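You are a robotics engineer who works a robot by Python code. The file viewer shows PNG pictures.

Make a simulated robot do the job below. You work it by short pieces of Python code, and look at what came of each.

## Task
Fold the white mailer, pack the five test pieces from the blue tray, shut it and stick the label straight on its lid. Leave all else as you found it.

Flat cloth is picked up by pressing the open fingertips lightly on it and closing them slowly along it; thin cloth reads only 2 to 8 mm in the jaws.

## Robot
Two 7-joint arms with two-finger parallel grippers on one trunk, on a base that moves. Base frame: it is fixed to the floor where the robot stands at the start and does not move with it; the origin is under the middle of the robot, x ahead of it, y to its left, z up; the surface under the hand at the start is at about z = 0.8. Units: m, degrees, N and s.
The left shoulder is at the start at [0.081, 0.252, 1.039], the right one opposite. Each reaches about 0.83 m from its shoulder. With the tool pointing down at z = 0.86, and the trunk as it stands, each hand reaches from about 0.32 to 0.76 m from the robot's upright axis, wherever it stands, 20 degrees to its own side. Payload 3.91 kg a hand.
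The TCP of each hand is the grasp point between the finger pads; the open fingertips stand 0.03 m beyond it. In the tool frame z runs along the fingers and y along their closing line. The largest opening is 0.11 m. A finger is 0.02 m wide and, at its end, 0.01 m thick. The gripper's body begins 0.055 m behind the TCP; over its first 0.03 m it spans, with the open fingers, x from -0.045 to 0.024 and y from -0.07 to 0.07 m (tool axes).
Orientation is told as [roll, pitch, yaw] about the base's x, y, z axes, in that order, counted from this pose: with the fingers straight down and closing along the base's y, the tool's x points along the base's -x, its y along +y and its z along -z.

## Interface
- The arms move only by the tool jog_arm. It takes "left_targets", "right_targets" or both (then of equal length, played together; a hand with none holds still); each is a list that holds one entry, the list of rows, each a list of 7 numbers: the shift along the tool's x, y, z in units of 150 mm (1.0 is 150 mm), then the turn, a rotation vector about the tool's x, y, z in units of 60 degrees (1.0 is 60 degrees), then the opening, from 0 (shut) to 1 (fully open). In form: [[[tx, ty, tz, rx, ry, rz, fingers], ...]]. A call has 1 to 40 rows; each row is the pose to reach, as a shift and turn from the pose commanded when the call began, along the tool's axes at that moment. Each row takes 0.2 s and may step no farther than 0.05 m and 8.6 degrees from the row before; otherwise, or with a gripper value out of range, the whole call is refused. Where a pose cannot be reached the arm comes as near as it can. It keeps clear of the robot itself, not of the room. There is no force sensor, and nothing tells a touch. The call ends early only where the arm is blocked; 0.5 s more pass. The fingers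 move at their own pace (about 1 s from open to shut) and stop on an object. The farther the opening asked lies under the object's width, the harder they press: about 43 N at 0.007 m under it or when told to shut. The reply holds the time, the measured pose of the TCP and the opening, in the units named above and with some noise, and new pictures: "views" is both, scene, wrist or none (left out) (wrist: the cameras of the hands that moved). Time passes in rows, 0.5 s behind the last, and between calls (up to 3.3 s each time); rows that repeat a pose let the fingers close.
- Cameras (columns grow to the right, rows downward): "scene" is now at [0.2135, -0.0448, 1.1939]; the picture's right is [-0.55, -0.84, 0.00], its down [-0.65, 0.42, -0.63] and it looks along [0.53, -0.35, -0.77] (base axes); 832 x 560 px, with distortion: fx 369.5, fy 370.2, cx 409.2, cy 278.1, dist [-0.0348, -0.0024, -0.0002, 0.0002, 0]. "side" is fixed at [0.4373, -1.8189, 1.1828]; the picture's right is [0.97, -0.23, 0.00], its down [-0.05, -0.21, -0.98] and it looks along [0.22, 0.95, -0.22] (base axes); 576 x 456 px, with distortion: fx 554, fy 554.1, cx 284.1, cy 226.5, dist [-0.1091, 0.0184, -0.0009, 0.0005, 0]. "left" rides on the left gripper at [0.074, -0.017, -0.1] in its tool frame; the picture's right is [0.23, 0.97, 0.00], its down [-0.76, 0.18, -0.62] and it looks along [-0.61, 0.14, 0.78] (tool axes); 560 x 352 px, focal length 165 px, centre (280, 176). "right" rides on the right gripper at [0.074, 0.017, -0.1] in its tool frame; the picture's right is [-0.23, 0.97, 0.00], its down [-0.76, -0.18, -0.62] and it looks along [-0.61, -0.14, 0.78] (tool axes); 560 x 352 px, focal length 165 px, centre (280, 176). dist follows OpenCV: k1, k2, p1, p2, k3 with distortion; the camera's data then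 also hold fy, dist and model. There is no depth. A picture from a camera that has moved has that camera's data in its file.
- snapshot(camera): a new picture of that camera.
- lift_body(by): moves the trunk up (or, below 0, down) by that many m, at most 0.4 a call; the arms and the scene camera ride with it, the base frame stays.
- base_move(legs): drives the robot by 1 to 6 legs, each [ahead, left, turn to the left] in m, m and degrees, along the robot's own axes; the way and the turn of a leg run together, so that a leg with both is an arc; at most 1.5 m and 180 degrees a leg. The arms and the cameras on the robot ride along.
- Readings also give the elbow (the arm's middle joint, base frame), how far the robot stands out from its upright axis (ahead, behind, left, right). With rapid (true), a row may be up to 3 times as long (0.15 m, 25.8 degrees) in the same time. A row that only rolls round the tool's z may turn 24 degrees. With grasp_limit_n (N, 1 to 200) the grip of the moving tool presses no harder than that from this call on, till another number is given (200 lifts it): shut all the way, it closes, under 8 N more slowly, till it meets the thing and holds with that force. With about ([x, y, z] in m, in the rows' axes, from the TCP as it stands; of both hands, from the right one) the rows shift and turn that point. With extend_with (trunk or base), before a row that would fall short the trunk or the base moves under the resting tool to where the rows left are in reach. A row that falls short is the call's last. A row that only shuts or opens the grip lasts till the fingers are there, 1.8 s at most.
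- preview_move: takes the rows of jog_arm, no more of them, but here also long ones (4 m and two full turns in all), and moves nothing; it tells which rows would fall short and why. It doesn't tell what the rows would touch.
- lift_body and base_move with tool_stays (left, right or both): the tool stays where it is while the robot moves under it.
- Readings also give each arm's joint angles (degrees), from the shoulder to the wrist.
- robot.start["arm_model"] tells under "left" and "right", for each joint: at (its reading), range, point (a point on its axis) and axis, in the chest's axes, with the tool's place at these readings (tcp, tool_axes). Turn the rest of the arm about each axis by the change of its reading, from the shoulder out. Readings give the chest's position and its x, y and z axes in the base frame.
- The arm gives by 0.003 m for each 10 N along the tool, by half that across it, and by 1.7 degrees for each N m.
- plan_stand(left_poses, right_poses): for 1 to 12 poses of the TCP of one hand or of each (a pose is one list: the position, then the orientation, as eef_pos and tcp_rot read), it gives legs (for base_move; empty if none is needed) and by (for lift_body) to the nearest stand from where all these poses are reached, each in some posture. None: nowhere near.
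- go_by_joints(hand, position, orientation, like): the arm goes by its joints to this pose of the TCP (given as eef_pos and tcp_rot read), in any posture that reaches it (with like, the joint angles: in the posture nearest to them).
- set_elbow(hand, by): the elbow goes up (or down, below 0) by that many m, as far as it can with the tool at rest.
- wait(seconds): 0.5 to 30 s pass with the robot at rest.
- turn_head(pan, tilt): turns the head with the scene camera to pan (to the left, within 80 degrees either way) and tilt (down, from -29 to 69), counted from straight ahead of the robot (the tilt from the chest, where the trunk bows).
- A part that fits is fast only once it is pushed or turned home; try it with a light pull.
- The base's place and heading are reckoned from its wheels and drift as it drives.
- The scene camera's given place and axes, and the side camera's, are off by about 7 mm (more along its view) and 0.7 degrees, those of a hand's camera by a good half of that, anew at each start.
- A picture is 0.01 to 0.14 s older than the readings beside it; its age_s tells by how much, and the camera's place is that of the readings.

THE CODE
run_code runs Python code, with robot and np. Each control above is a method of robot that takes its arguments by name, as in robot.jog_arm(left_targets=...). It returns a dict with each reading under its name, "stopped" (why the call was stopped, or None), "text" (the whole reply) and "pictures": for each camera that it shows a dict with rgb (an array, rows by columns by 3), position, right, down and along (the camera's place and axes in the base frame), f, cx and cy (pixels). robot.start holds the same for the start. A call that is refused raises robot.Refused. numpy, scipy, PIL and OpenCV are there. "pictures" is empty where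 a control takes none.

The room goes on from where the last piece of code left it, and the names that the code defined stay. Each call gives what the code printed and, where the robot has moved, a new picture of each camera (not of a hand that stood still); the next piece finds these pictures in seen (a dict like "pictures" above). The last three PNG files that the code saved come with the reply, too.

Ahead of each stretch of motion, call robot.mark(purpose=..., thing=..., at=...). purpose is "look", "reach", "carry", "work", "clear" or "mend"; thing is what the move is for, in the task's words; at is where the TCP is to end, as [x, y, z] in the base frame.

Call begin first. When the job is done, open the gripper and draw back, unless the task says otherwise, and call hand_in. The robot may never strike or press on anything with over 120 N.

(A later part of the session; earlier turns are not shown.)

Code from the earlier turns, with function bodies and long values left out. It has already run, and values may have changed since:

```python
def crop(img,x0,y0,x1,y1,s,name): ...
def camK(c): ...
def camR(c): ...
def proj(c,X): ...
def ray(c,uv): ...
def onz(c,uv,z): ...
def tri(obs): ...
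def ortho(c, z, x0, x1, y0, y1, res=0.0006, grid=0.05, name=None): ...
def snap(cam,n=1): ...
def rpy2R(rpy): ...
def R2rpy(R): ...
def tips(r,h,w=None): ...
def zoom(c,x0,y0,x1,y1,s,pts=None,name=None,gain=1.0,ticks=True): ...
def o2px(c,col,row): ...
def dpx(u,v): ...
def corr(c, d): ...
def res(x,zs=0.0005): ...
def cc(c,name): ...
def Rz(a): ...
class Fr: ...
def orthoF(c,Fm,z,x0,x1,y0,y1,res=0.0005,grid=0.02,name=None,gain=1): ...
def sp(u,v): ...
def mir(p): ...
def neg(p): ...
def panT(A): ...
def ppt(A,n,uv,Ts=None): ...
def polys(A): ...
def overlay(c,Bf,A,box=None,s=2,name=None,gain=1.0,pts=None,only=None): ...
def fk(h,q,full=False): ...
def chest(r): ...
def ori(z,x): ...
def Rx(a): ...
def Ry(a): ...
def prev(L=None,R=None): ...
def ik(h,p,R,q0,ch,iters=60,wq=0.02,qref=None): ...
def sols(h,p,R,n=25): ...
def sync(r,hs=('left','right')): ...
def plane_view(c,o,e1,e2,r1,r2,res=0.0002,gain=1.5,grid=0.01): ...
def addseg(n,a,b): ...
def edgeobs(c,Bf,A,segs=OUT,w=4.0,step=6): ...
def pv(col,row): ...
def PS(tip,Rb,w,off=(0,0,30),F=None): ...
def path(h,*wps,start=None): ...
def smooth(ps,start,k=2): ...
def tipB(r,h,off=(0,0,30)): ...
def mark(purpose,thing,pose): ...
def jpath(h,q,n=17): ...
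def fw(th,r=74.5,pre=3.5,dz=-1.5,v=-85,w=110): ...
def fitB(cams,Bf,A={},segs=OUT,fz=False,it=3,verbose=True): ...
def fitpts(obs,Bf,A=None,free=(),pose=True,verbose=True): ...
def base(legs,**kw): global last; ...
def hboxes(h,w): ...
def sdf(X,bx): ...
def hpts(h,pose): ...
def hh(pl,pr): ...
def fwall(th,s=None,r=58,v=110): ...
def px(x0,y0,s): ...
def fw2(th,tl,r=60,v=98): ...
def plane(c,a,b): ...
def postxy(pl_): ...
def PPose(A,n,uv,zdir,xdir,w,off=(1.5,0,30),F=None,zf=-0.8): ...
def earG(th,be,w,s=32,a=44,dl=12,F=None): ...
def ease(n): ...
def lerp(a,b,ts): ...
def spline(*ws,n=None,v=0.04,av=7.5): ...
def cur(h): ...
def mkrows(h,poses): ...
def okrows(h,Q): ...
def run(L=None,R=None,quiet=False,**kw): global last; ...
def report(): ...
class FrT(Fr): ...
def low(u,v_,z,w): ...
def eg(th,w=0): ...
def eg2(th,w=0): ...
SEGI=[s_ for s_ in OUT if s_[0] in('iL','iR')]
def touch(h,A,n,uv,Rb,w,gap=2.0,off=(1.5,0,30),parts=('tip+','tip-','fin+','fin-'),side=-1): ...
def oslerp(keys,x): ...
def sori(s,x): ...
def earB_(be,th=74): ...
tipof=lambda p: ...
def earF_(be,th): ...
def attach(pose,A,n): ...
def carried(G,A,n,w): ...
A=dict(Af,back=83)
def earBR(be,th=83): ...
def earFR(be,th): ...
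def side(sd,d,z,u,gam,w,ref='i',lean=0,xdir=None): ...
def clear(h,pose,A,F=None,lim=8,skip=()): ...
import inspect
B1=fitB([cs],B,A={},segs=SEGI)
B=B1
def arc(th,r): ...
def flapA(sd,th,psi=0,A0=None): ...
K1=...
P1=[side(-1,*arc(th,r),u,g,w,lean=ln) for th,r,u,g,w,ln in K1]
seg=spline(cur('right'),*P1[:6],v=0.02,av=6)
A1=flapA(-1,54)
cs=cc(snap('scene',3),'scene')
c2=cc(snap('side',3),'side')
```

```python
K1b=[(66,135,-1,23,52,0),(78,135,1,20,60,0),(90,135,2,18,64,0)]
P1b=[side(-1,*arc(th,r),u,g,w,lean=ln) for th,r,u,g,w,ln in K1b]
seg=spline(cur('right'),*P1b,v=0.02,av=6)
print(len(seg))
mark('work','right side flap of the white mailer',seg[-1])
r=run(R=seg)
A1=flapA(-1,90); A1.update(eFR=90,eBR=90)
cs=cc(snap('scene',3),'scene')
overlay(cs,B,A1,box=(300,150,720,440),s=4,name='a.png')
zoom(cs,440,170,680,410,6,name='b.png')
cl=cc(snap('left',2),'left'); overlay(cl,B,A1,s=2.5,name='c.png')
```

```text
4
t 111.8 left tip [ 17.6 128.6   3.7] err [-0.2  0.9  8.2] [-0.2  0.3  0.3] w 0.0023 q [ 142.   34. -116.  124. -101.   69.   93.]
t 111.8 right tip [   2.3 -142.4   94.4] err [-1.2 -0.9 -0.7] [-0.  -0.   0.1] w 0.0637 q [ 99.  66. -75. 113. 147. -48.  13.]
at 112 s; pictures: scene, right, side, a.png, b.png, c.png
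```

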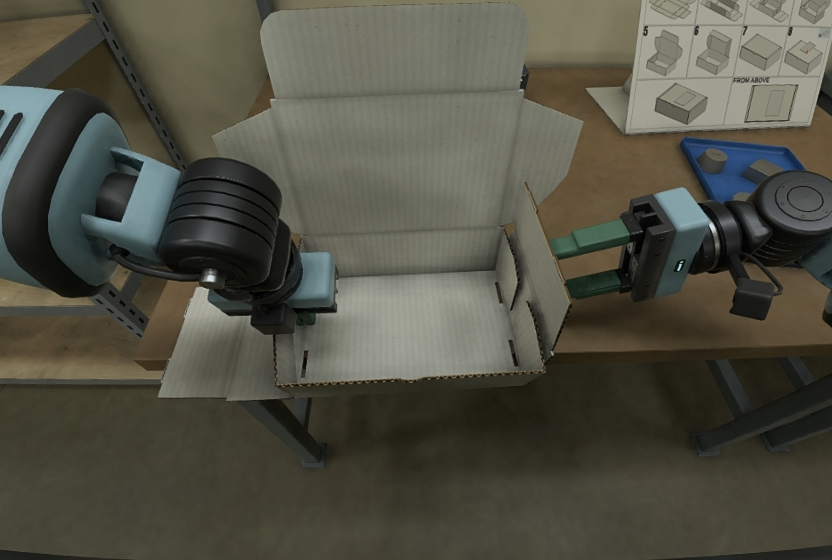

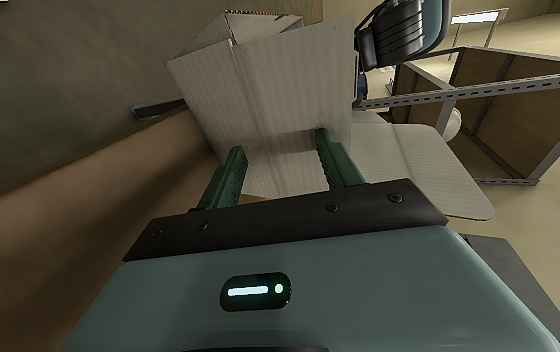

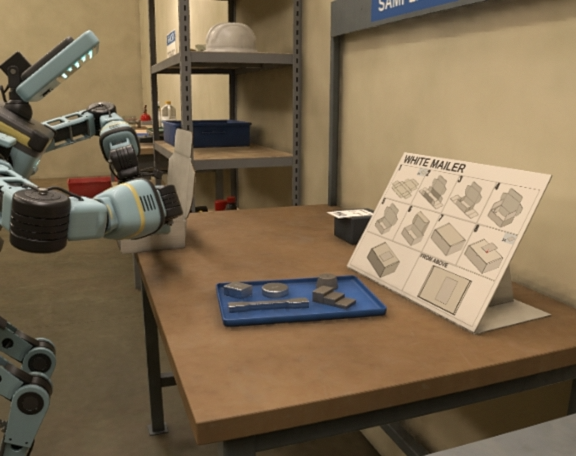

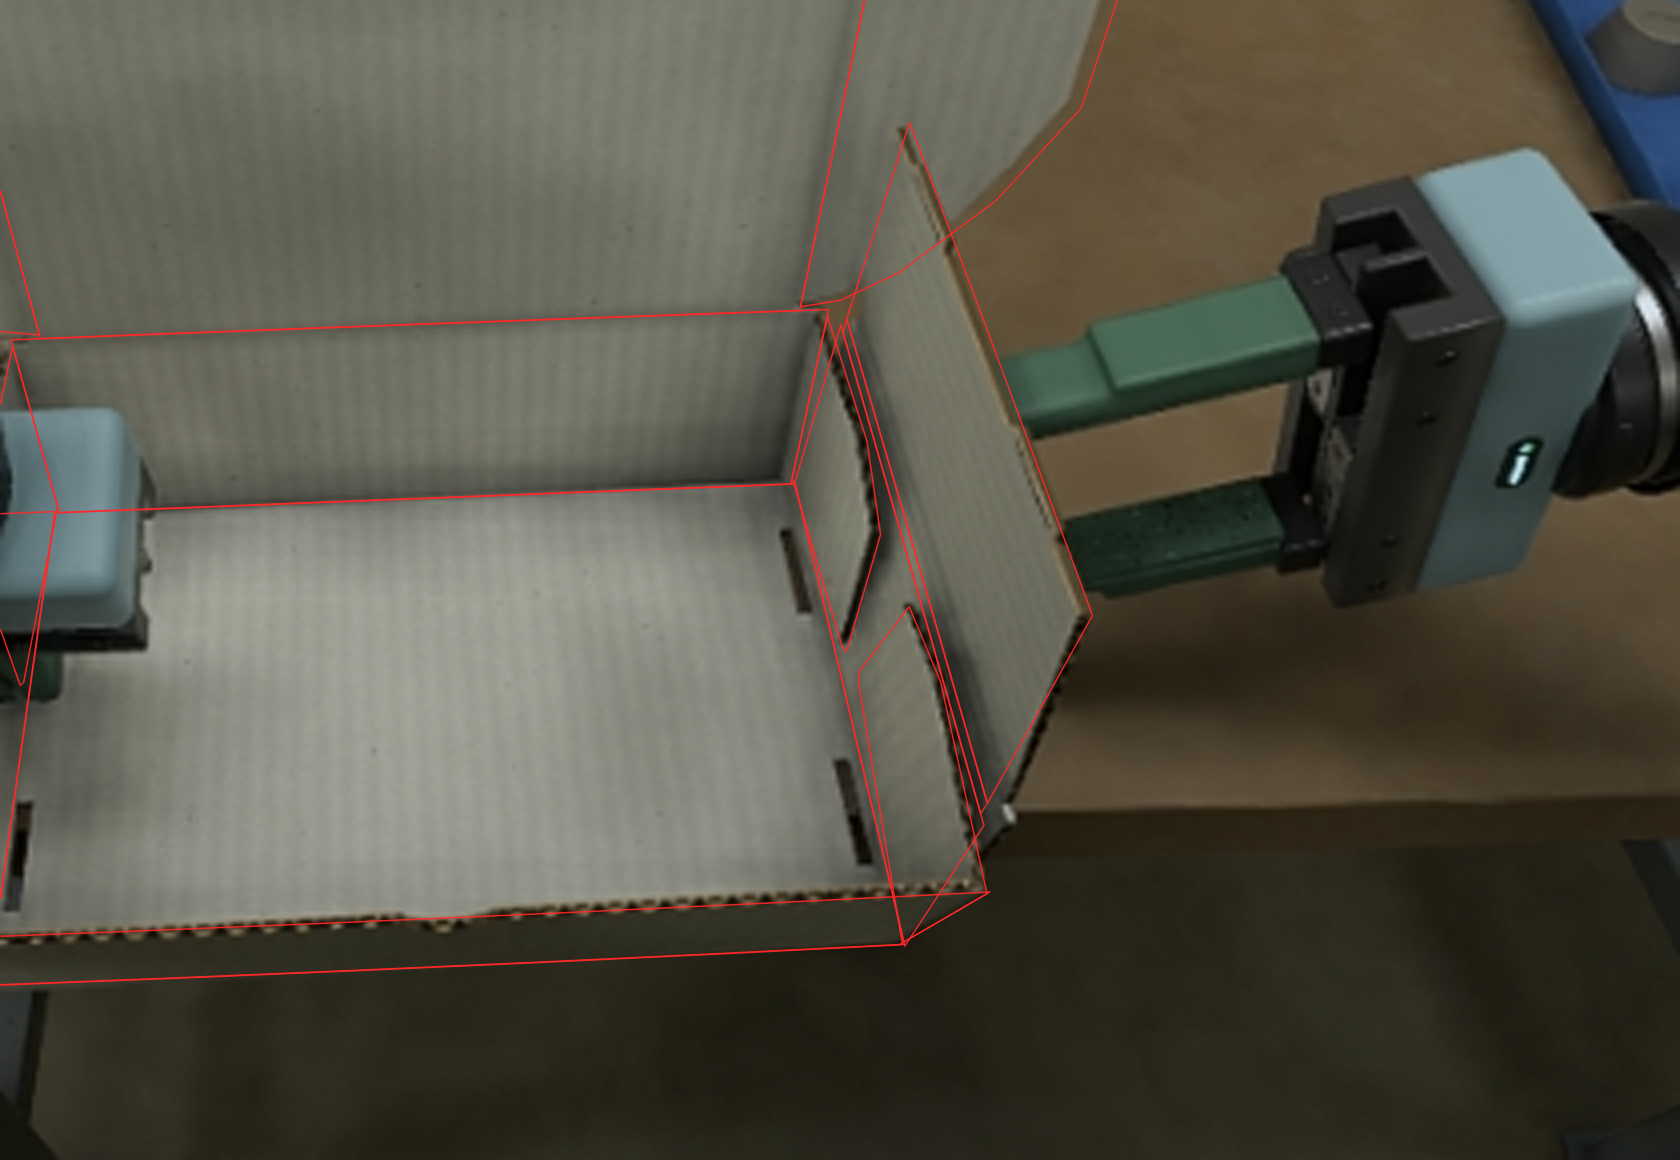

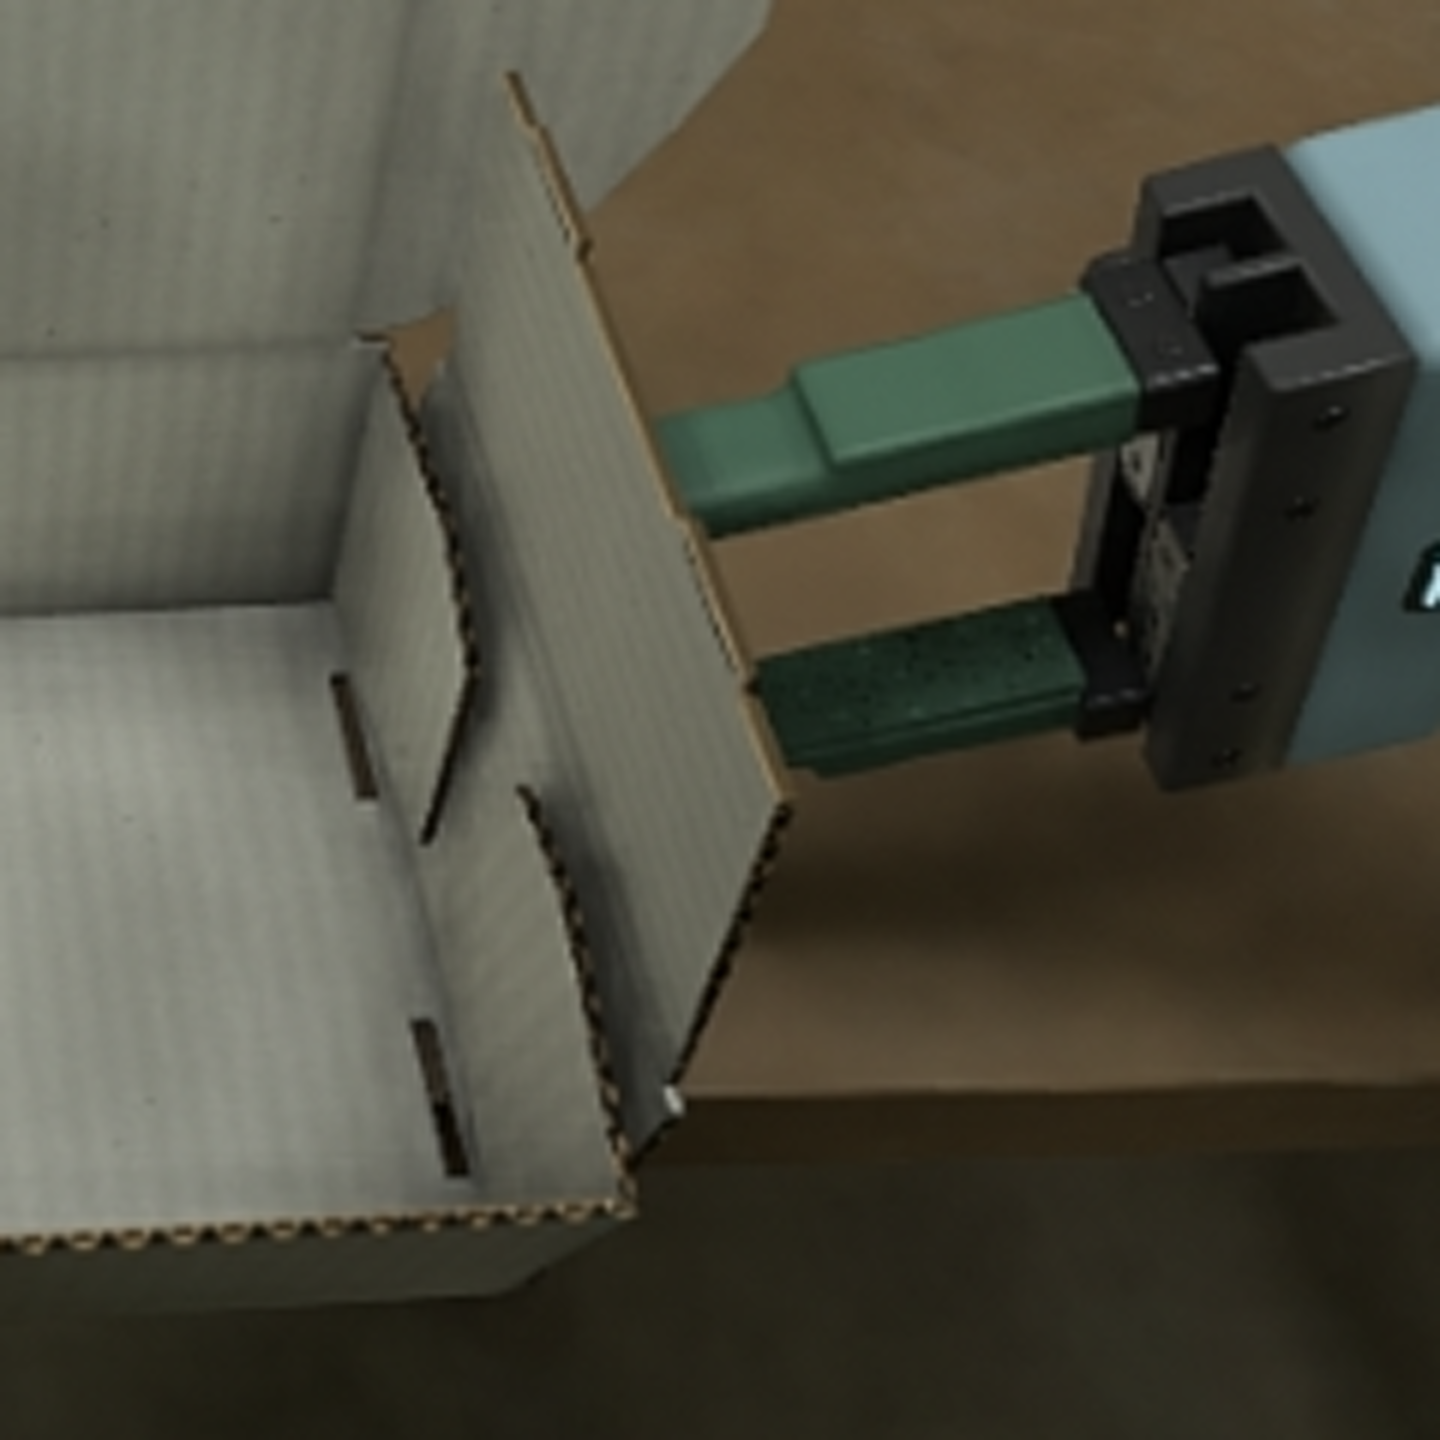

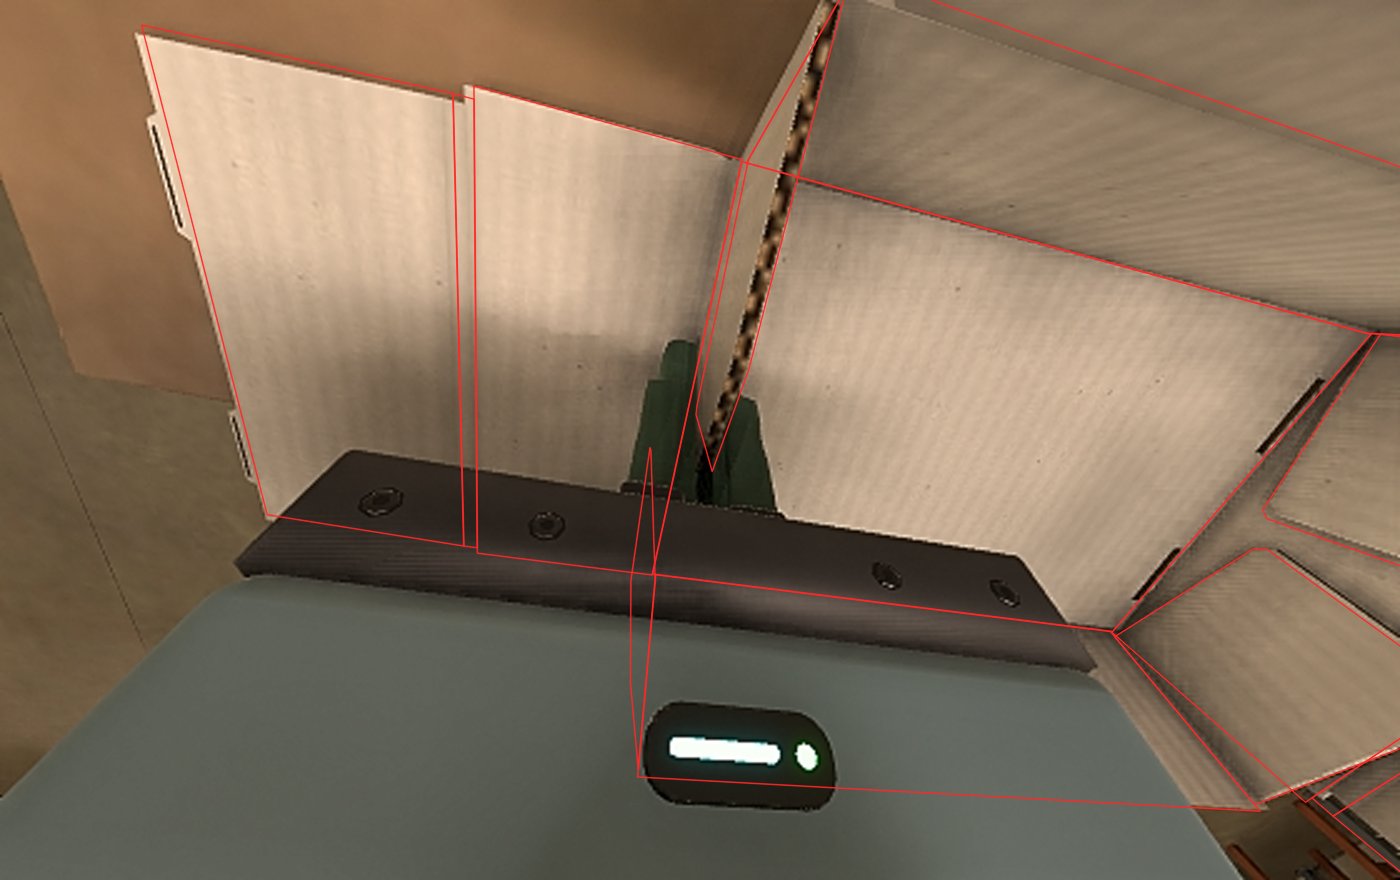

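```python
p6=px(440,170,6); p4=px(300,150,4); pl=px(0,0,2.5)
obs=[(cs,'base',(81.5,-125),p6(333,601)),(cs,'base',(58.5,-122),p6(338,678)),(cs,'base',(28.5,-122),p6(368,797)),(cs,'base',(-28.5,-122),p6(423,1022)),(cs,'base',(-58.5,-122),p6(458,1174)),
(cs,'iR',(75.7,-283),p6(512,75)),(cs,'iR',(-75.7,-283),p6(787,800)),(cs,'oR',(-84,-203),p6(672,1095)),(cs,'front',(-156,-125),p6(627,1205)),(cs,'back',(156.5,-125),p6(378,342)),
(cs,'base',(-28.5,122),p4(27,805)),(cs,'base',(-58.5,122),p4(15,908)),
(cl,'base',(58.5,-122),pl(1321,381)),(cl,'base',(28.5,-122),pl(1260,452)),(cl,'base',(-28.5,-122),pl(1176,550)),(cl,'base',(-58.5,-122),pl(1135,598)),(cl,'iL',(75.7,283),pl(136,34)),(cl,'iL',(-75.7,283),pl(268,519))]
A1['sR']=0
B2,A2=fitpts(obs,B,A1,free=('oR','iR','front','back'))
```

```text
res [ 0.4 -0.5  0.7  0.2  0.2 -1.   0.7  1.2  0.5 -0.7 -0.7 -2.9  0.3 -1.6  0.3  3.1  2.3 -0.2  2.3 -0.4 -0.5  1.1 -0.5 -0.5 -2.5  0.2 -0.3 -1.9 -1.5
  0.2 -0.4 -0.9 -0.3 -0.1 -0.3 -0.1] shift [0.9 1.1 0. ] turn 0.65 {'oR': np.float64(85.2), 'iR': np.float64(10.2), 'front': np.float64(77.9), 'back': np.float64(84.0)}
at 112 s; pictures: none, as the robot has not moved
```

```python
B=B2; A.update(front=78,back=84,eFR=90,eBR=90)
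def rollkeys(sd,u=0,xdir=None,lean=0):
    ks=[(20,'i',107,134,19,68),(40,'i',89,125,31,68),(60,'i',76,110,46,65),(80,'i',68,91,62,60),(100,'ip',68,69,75,64),(120,'ip',73,50,85,57),(140,'ip',84,34,90,46),(160,'ip',101,24,90,29),(172,'ip',113,20,90,17)]
    return [(psi,side(sd,d,z,u,g,w,ref=ref,xdir=xdir,lean=lean)) for psi,ref,d,z,g,w in ks]
RK=rollkeys(-1)
def fpts(p,sd):
    w=p[2]*110; ys=sorted([w/2,-w/2]); out=[]
    for y in(-w/2-10,-w/2,w/2,w/2+10):
        q=B.l(p[0]+p[1]@np.array([1.5,y,30])/1000)*1000; out.append((round(sd*q[1],1),round(q[2],1)))
    return out
for psi,p in RK: print(psi,fpts(p,-1),clear('right',p,flapA(-1,90,psi),lim=6),hh(cur('left'),p))
seg=spline(cur('right'),*[p for _,p in RK],v=0.016,av=6); print(len(seg)); print(prev(R=seg))
```

```text
20 [(np.float64(135.6), np.float64(50.8)), (np.float64(132.4), np.float64(60.2)), (np.float64(110.3), np.float64(124.5)), (np.float64(107.0), np.float64(134.0))] {'iR/tip+': 0.3} 172.8
40 [(np.float64(134.3), np.float64(49.6)), (np.float64(129.2), np.float64(58.1)), (np.float64(94.2), np.float64(116.4)), (np.float64(89.0), np.float64(125.0))] {'eFR/tip-': 5.9, 'eBR/tip-': 4.2, 'oR/tip-': 3.1, 'iR/tip+': -0.5} 154.7
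60 [(np.float64(137.1), np.float64(51.0)), (np.float64(130.0), np.float64(57.9)), (np.float64(83.2), np.float64(103.1)), (np.float64(76.0), np.float64(110.0))] {'eBR/tip-': 5.0, 'oR/tip-': 3.7, 'iR/tip+': -0.5} 141.7
80 [(np.float64(138.6), np.float64(53.4)), (np.float64(129.8), np.float64(58.1)), (np.float64(76.8), np.float64(86.3)), (np.float64(68.0), np.float64(91.0))] {'eBR/tip-': 4.9, 'oR/tip-': 3.7, 'iR/tip+': -1.4} 133.7
100 [(np.float64(139.5), np.float64(49.8)), (np.float64(129.8), np.float64(52.4)), (np.float64(68.0), np.float64(69.0)), (np.float64(58.3), np.float64(71.6))] {'eFR/tip-': 5.6, 'eBR/tip-': 4.9, 'oR/tip-': 3.4, 'iR/tip+': 0.2} 124.3
120 [(np.float64(139.7), np.float64(44.2)), (np.float64(129.8), np.float64(45.0)), (np.float64(73.0), np.float64(50.0)), (np.float64(63.0), np.float64(50.9))] {'eFR/tip-': 5.0, 'eBR/tip-': 4.8, 'oR/tip-': 3.4, 'oR/fin-': 5.9, 'iR/tip+': 0.7} 113.7
140 [(np.float64(140.0), np.float64(34.0)), (np.float64(130.0), np.float64(34.0)), (np.float64(84.0), np.float64(34.0)), (np.float64(74.0), np.float64(34.0))] {'eFR/tip-': 5.0, 'eBR/tip-': 5.0, 'eBR/fin-': 5.0, 'oR/tip-': 3.5, 'oR/fin-': 3.5, 'sR/fin-': 3.5, 'iR/tip+': 1.2} 111.7
160 [(np.float64(140.0), np.float64(24.0)), (np.float64(130.0), np.float64(24.0)), (np.float64(101.0), np.float64(24.0)), (np.float64(91.0), np.float64(24.0))] {'eFR/tip-': 5.0, 'eFR/fin-': 5.8, 'eBR/tip-': 5.0, 'eBR/fin-': 5.0, 'oR/tip-': 3.5, 'oR/fin-': 3.5, 'sR/fin-': 3.5, 'iR/tip+': 1.4} 120.1
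172 [(np.float64(140.0), np.float64(20.0)), (np.float64(130.0), np.float64(20.0)), (np.float64(113.0), np.float64(20.0)), (np.float64(103.0), np.float64(20.0))] {'eFR/tip-': 5.0, 'eFR/fin-': 5.4, 'eBR/tip-': 5.0, 'eBR/fin-': 5.0, 'oR/tip-': 3.5, 'oR/fin-': 3.5, 'sR/fin-': 3.5, 'iR/tip+': 0.4, 'iR/fin+': 3.9} 126.1
15
every row is in reach
at 112 s; pictures: scene, side
```

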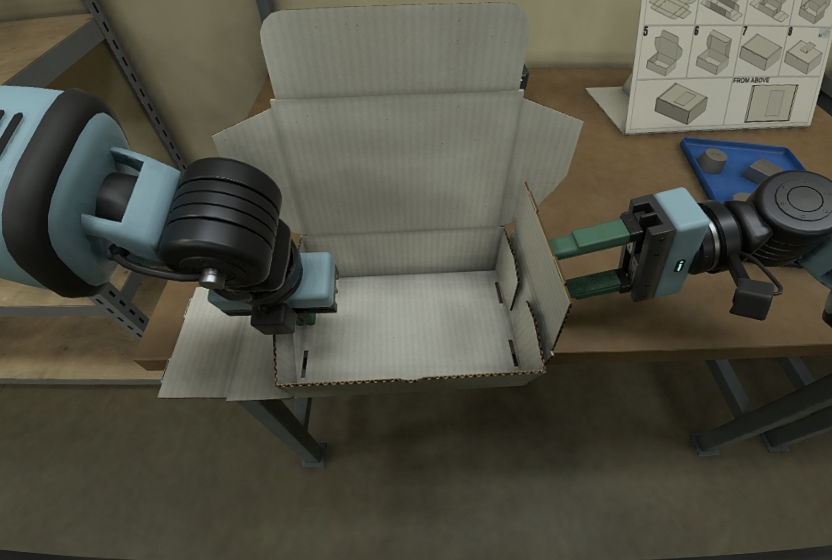

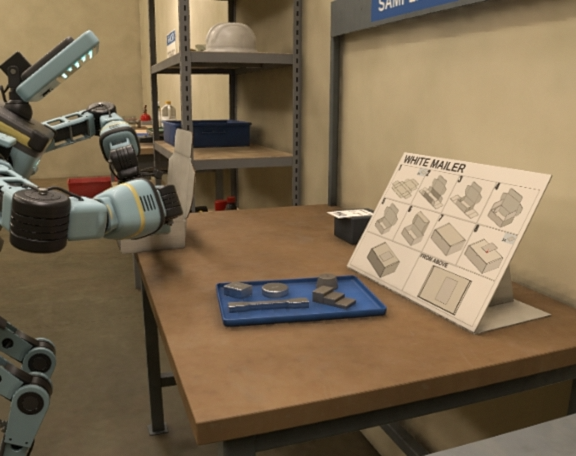

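```python
seg=spline(cur('right'),*[p for _,p in RK[:4]],v=0.014,av=5.5); print(len(seg))
mark('work','right inner wall of the white mailer',seg[-1])
r=run(R=seg)
A1=flapA(-1,89,82)
cs=cc(snap('scene',3),'scene')
overlay(cs,B,A1,box=(400,170,680,420),s=5,name='a.png')
cr=cc(snap('right',2),'right'); overlay(cr,B,A1,s=2.5,name='b.png')
cl=cc(snap('left',2),'left'); overlay(cl,B,A1,box=(360,60,560,352),s=4,name='c.png')
```

```text
10
t 114.5 left tip [ 18.2 127.2   3.7] err [-0.1  0.8  8.2] [-0.1  0.3  0.3] w 0.0023 q [ 142.   34. -115.  125. -100.   70.   93.]
t 114.5 right tip [   0.3 -103.    71.4] err [-1.3  0.2 -0.8] [ 0.1 -0.  -0.4] w 0.0604 q [131.  48. -94. 117. 107. -63.  64.]
at 115 s; pictures: scene, right, side, a.png, b.png, c.png
```

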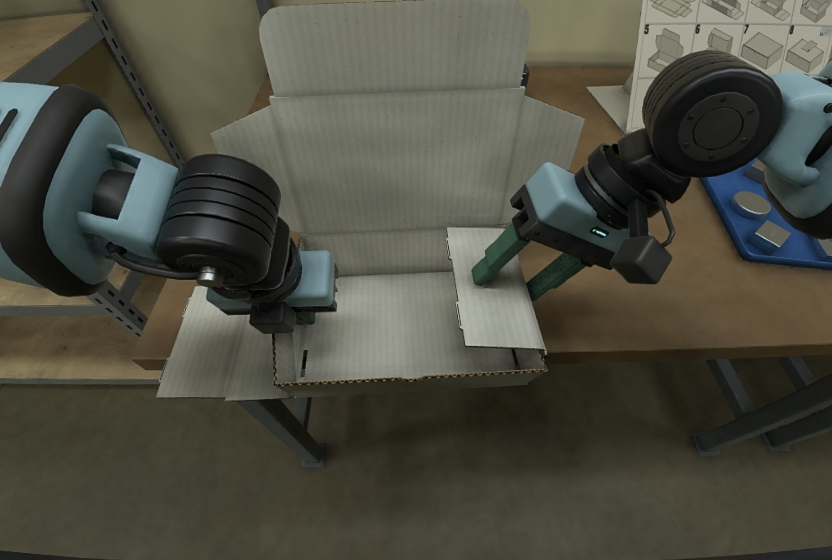

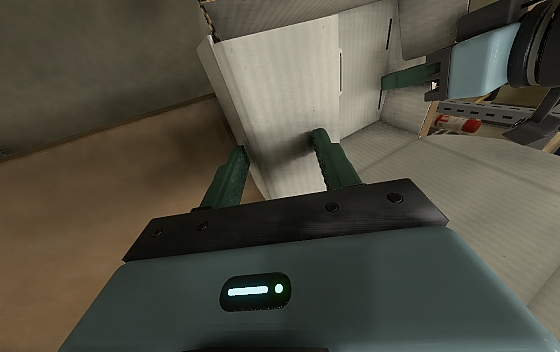

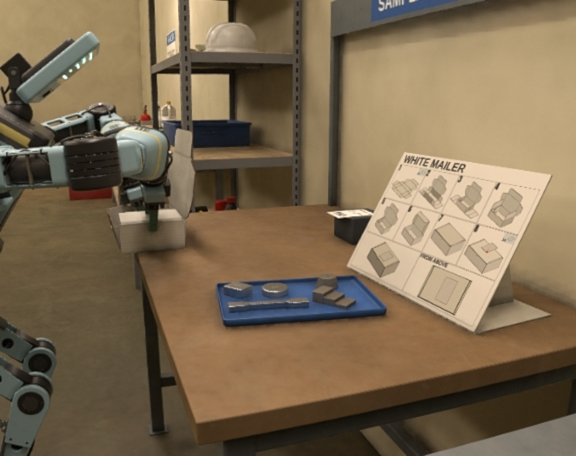

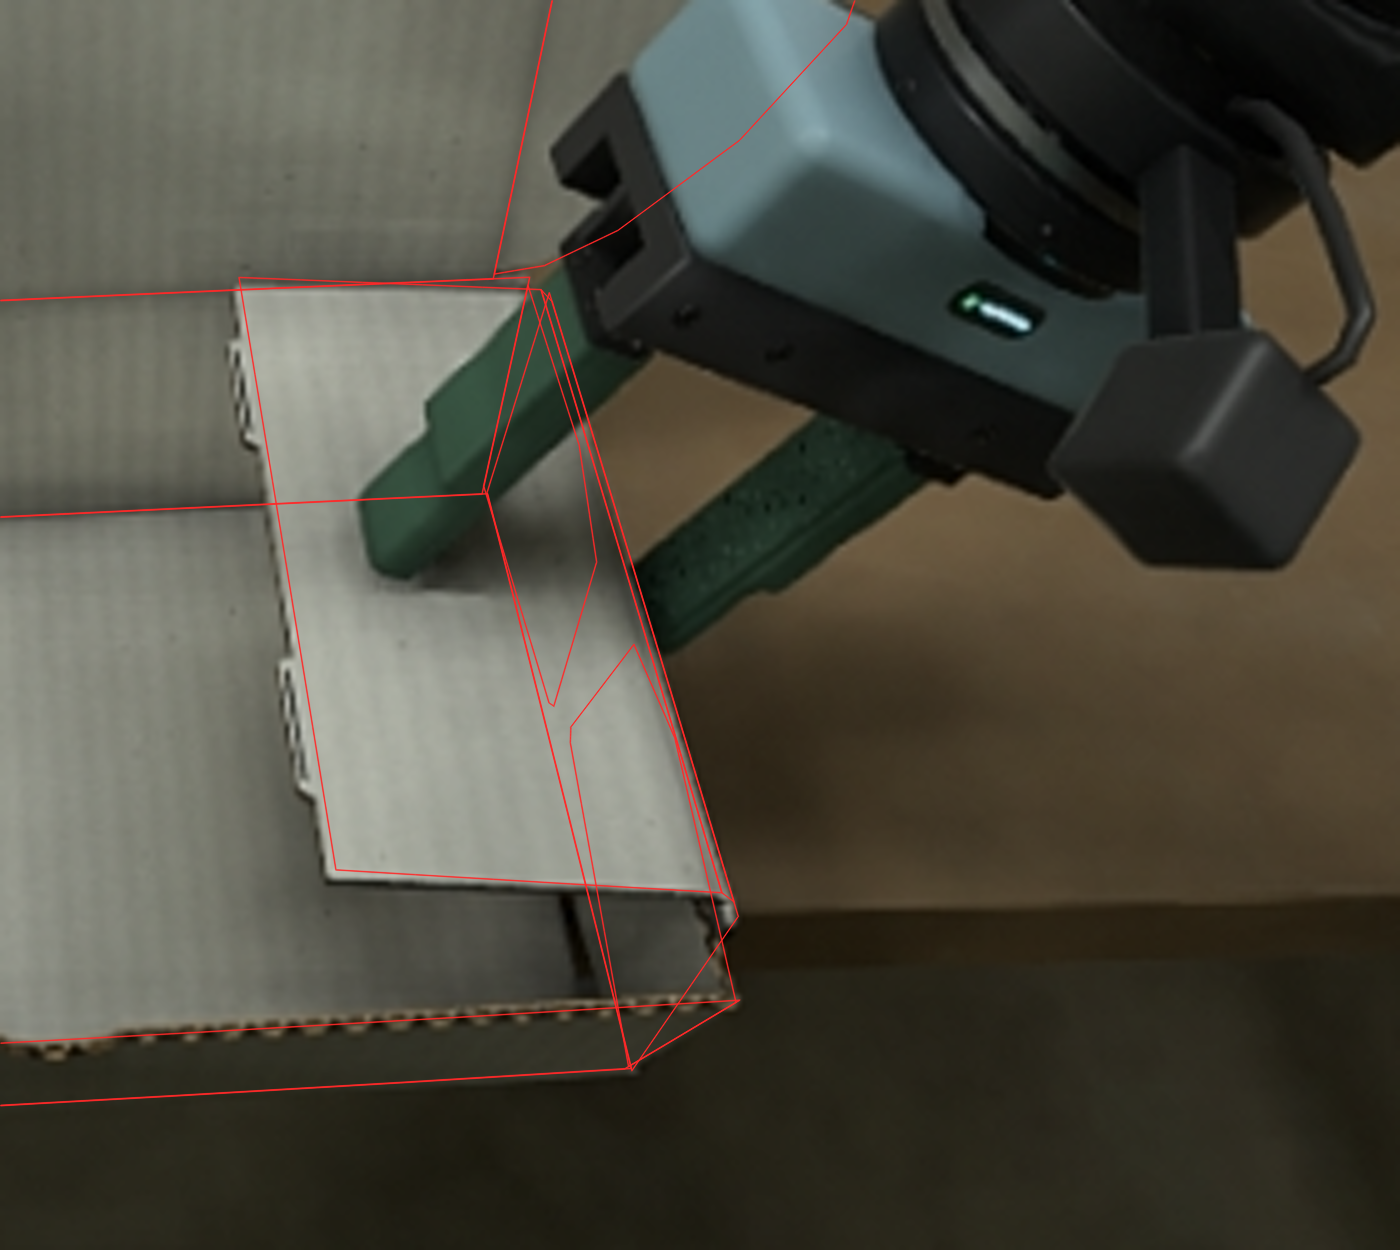

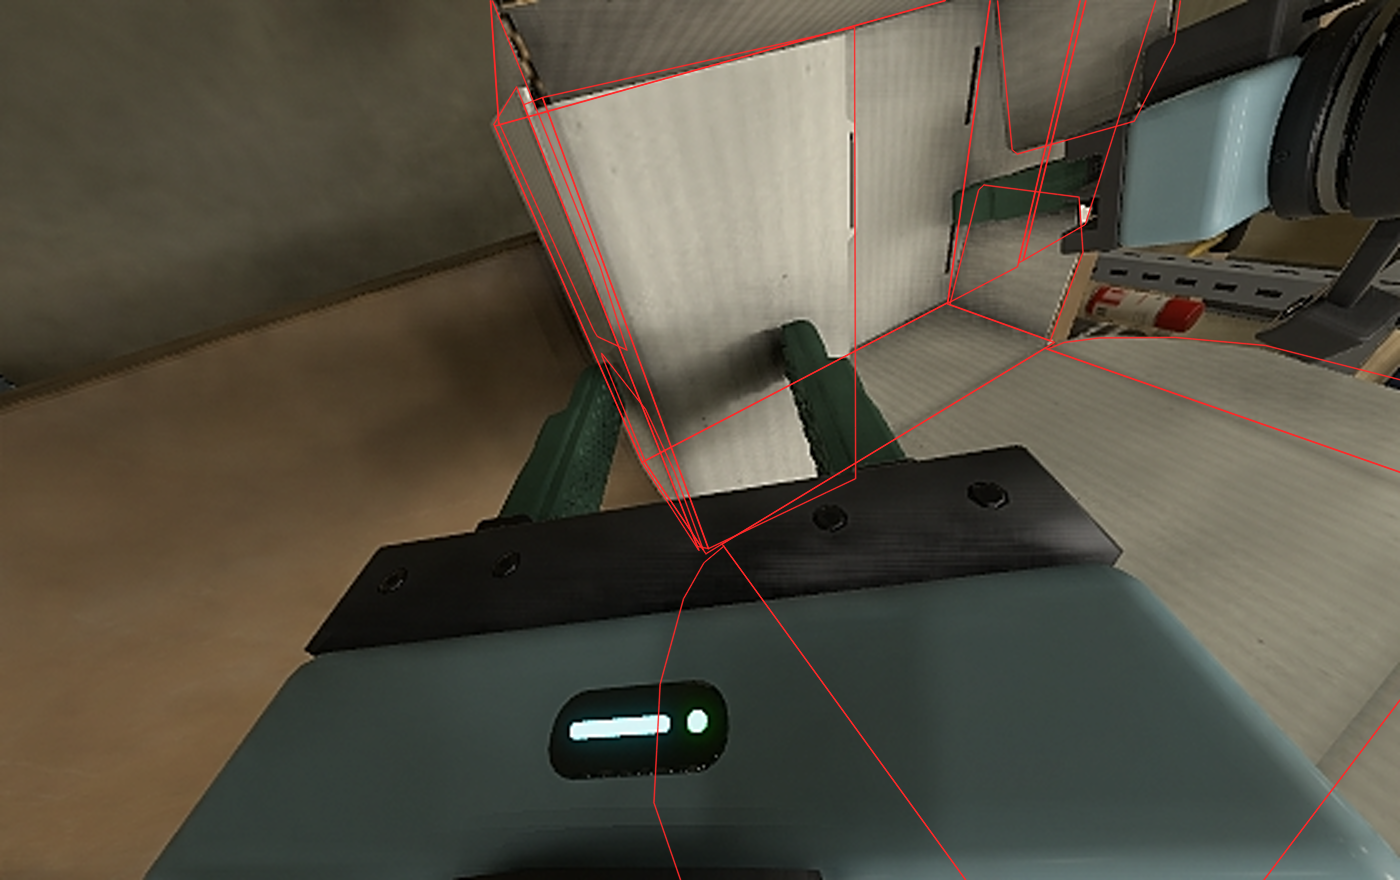

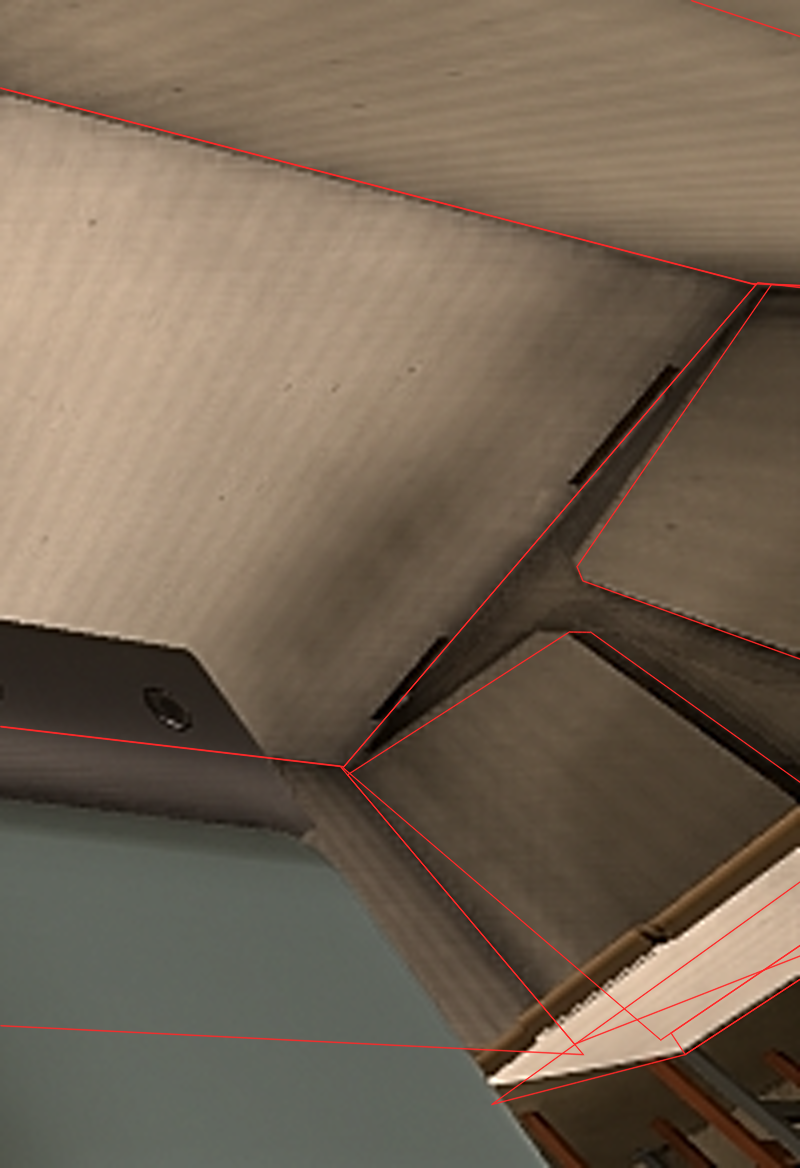

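```python
seg=spline(cur('right'),*[p for _,p in RK[4:7]],v=0.012,av=5); print(len(seg))
mark('work','right inner wall of the white mailer',seg[-1])
r=run(R=seg)
A1=flapA(-1,89,141)
cs=cc(snap('scene',3),'scene')
overlay(cs,B,A1,box=(400,190,640,410),s=6,name='a.png')
cr=cc(snap('right',2),'right'); zoom(cr,140,0,460,230,5,name='b.png')
cl=cc(snap('left',2),'left'); overlay(cl,B,A1,box=(360,60,560,352),s=4,name='c.png')
```

```text
6
t 116.2 left tip [ 18.1 127.2   3.7] err [-0.2  0.8  8.2] [-0.1  0.3  0.3] w 0.0023 q [ 141.   34. -116.  124. -101.   69.   93.]
t 116.2 right tip [   1.8 -104.3   51.3] err [ 0.1  2.  17.3] [ 1.3 -0.5 -0.2] w 0.0484 q [ 138.   31. -102.  112.  100.  -80.   76.]
at 118 s; pictures: scene, right, side, a.png, b.png, c.png
```

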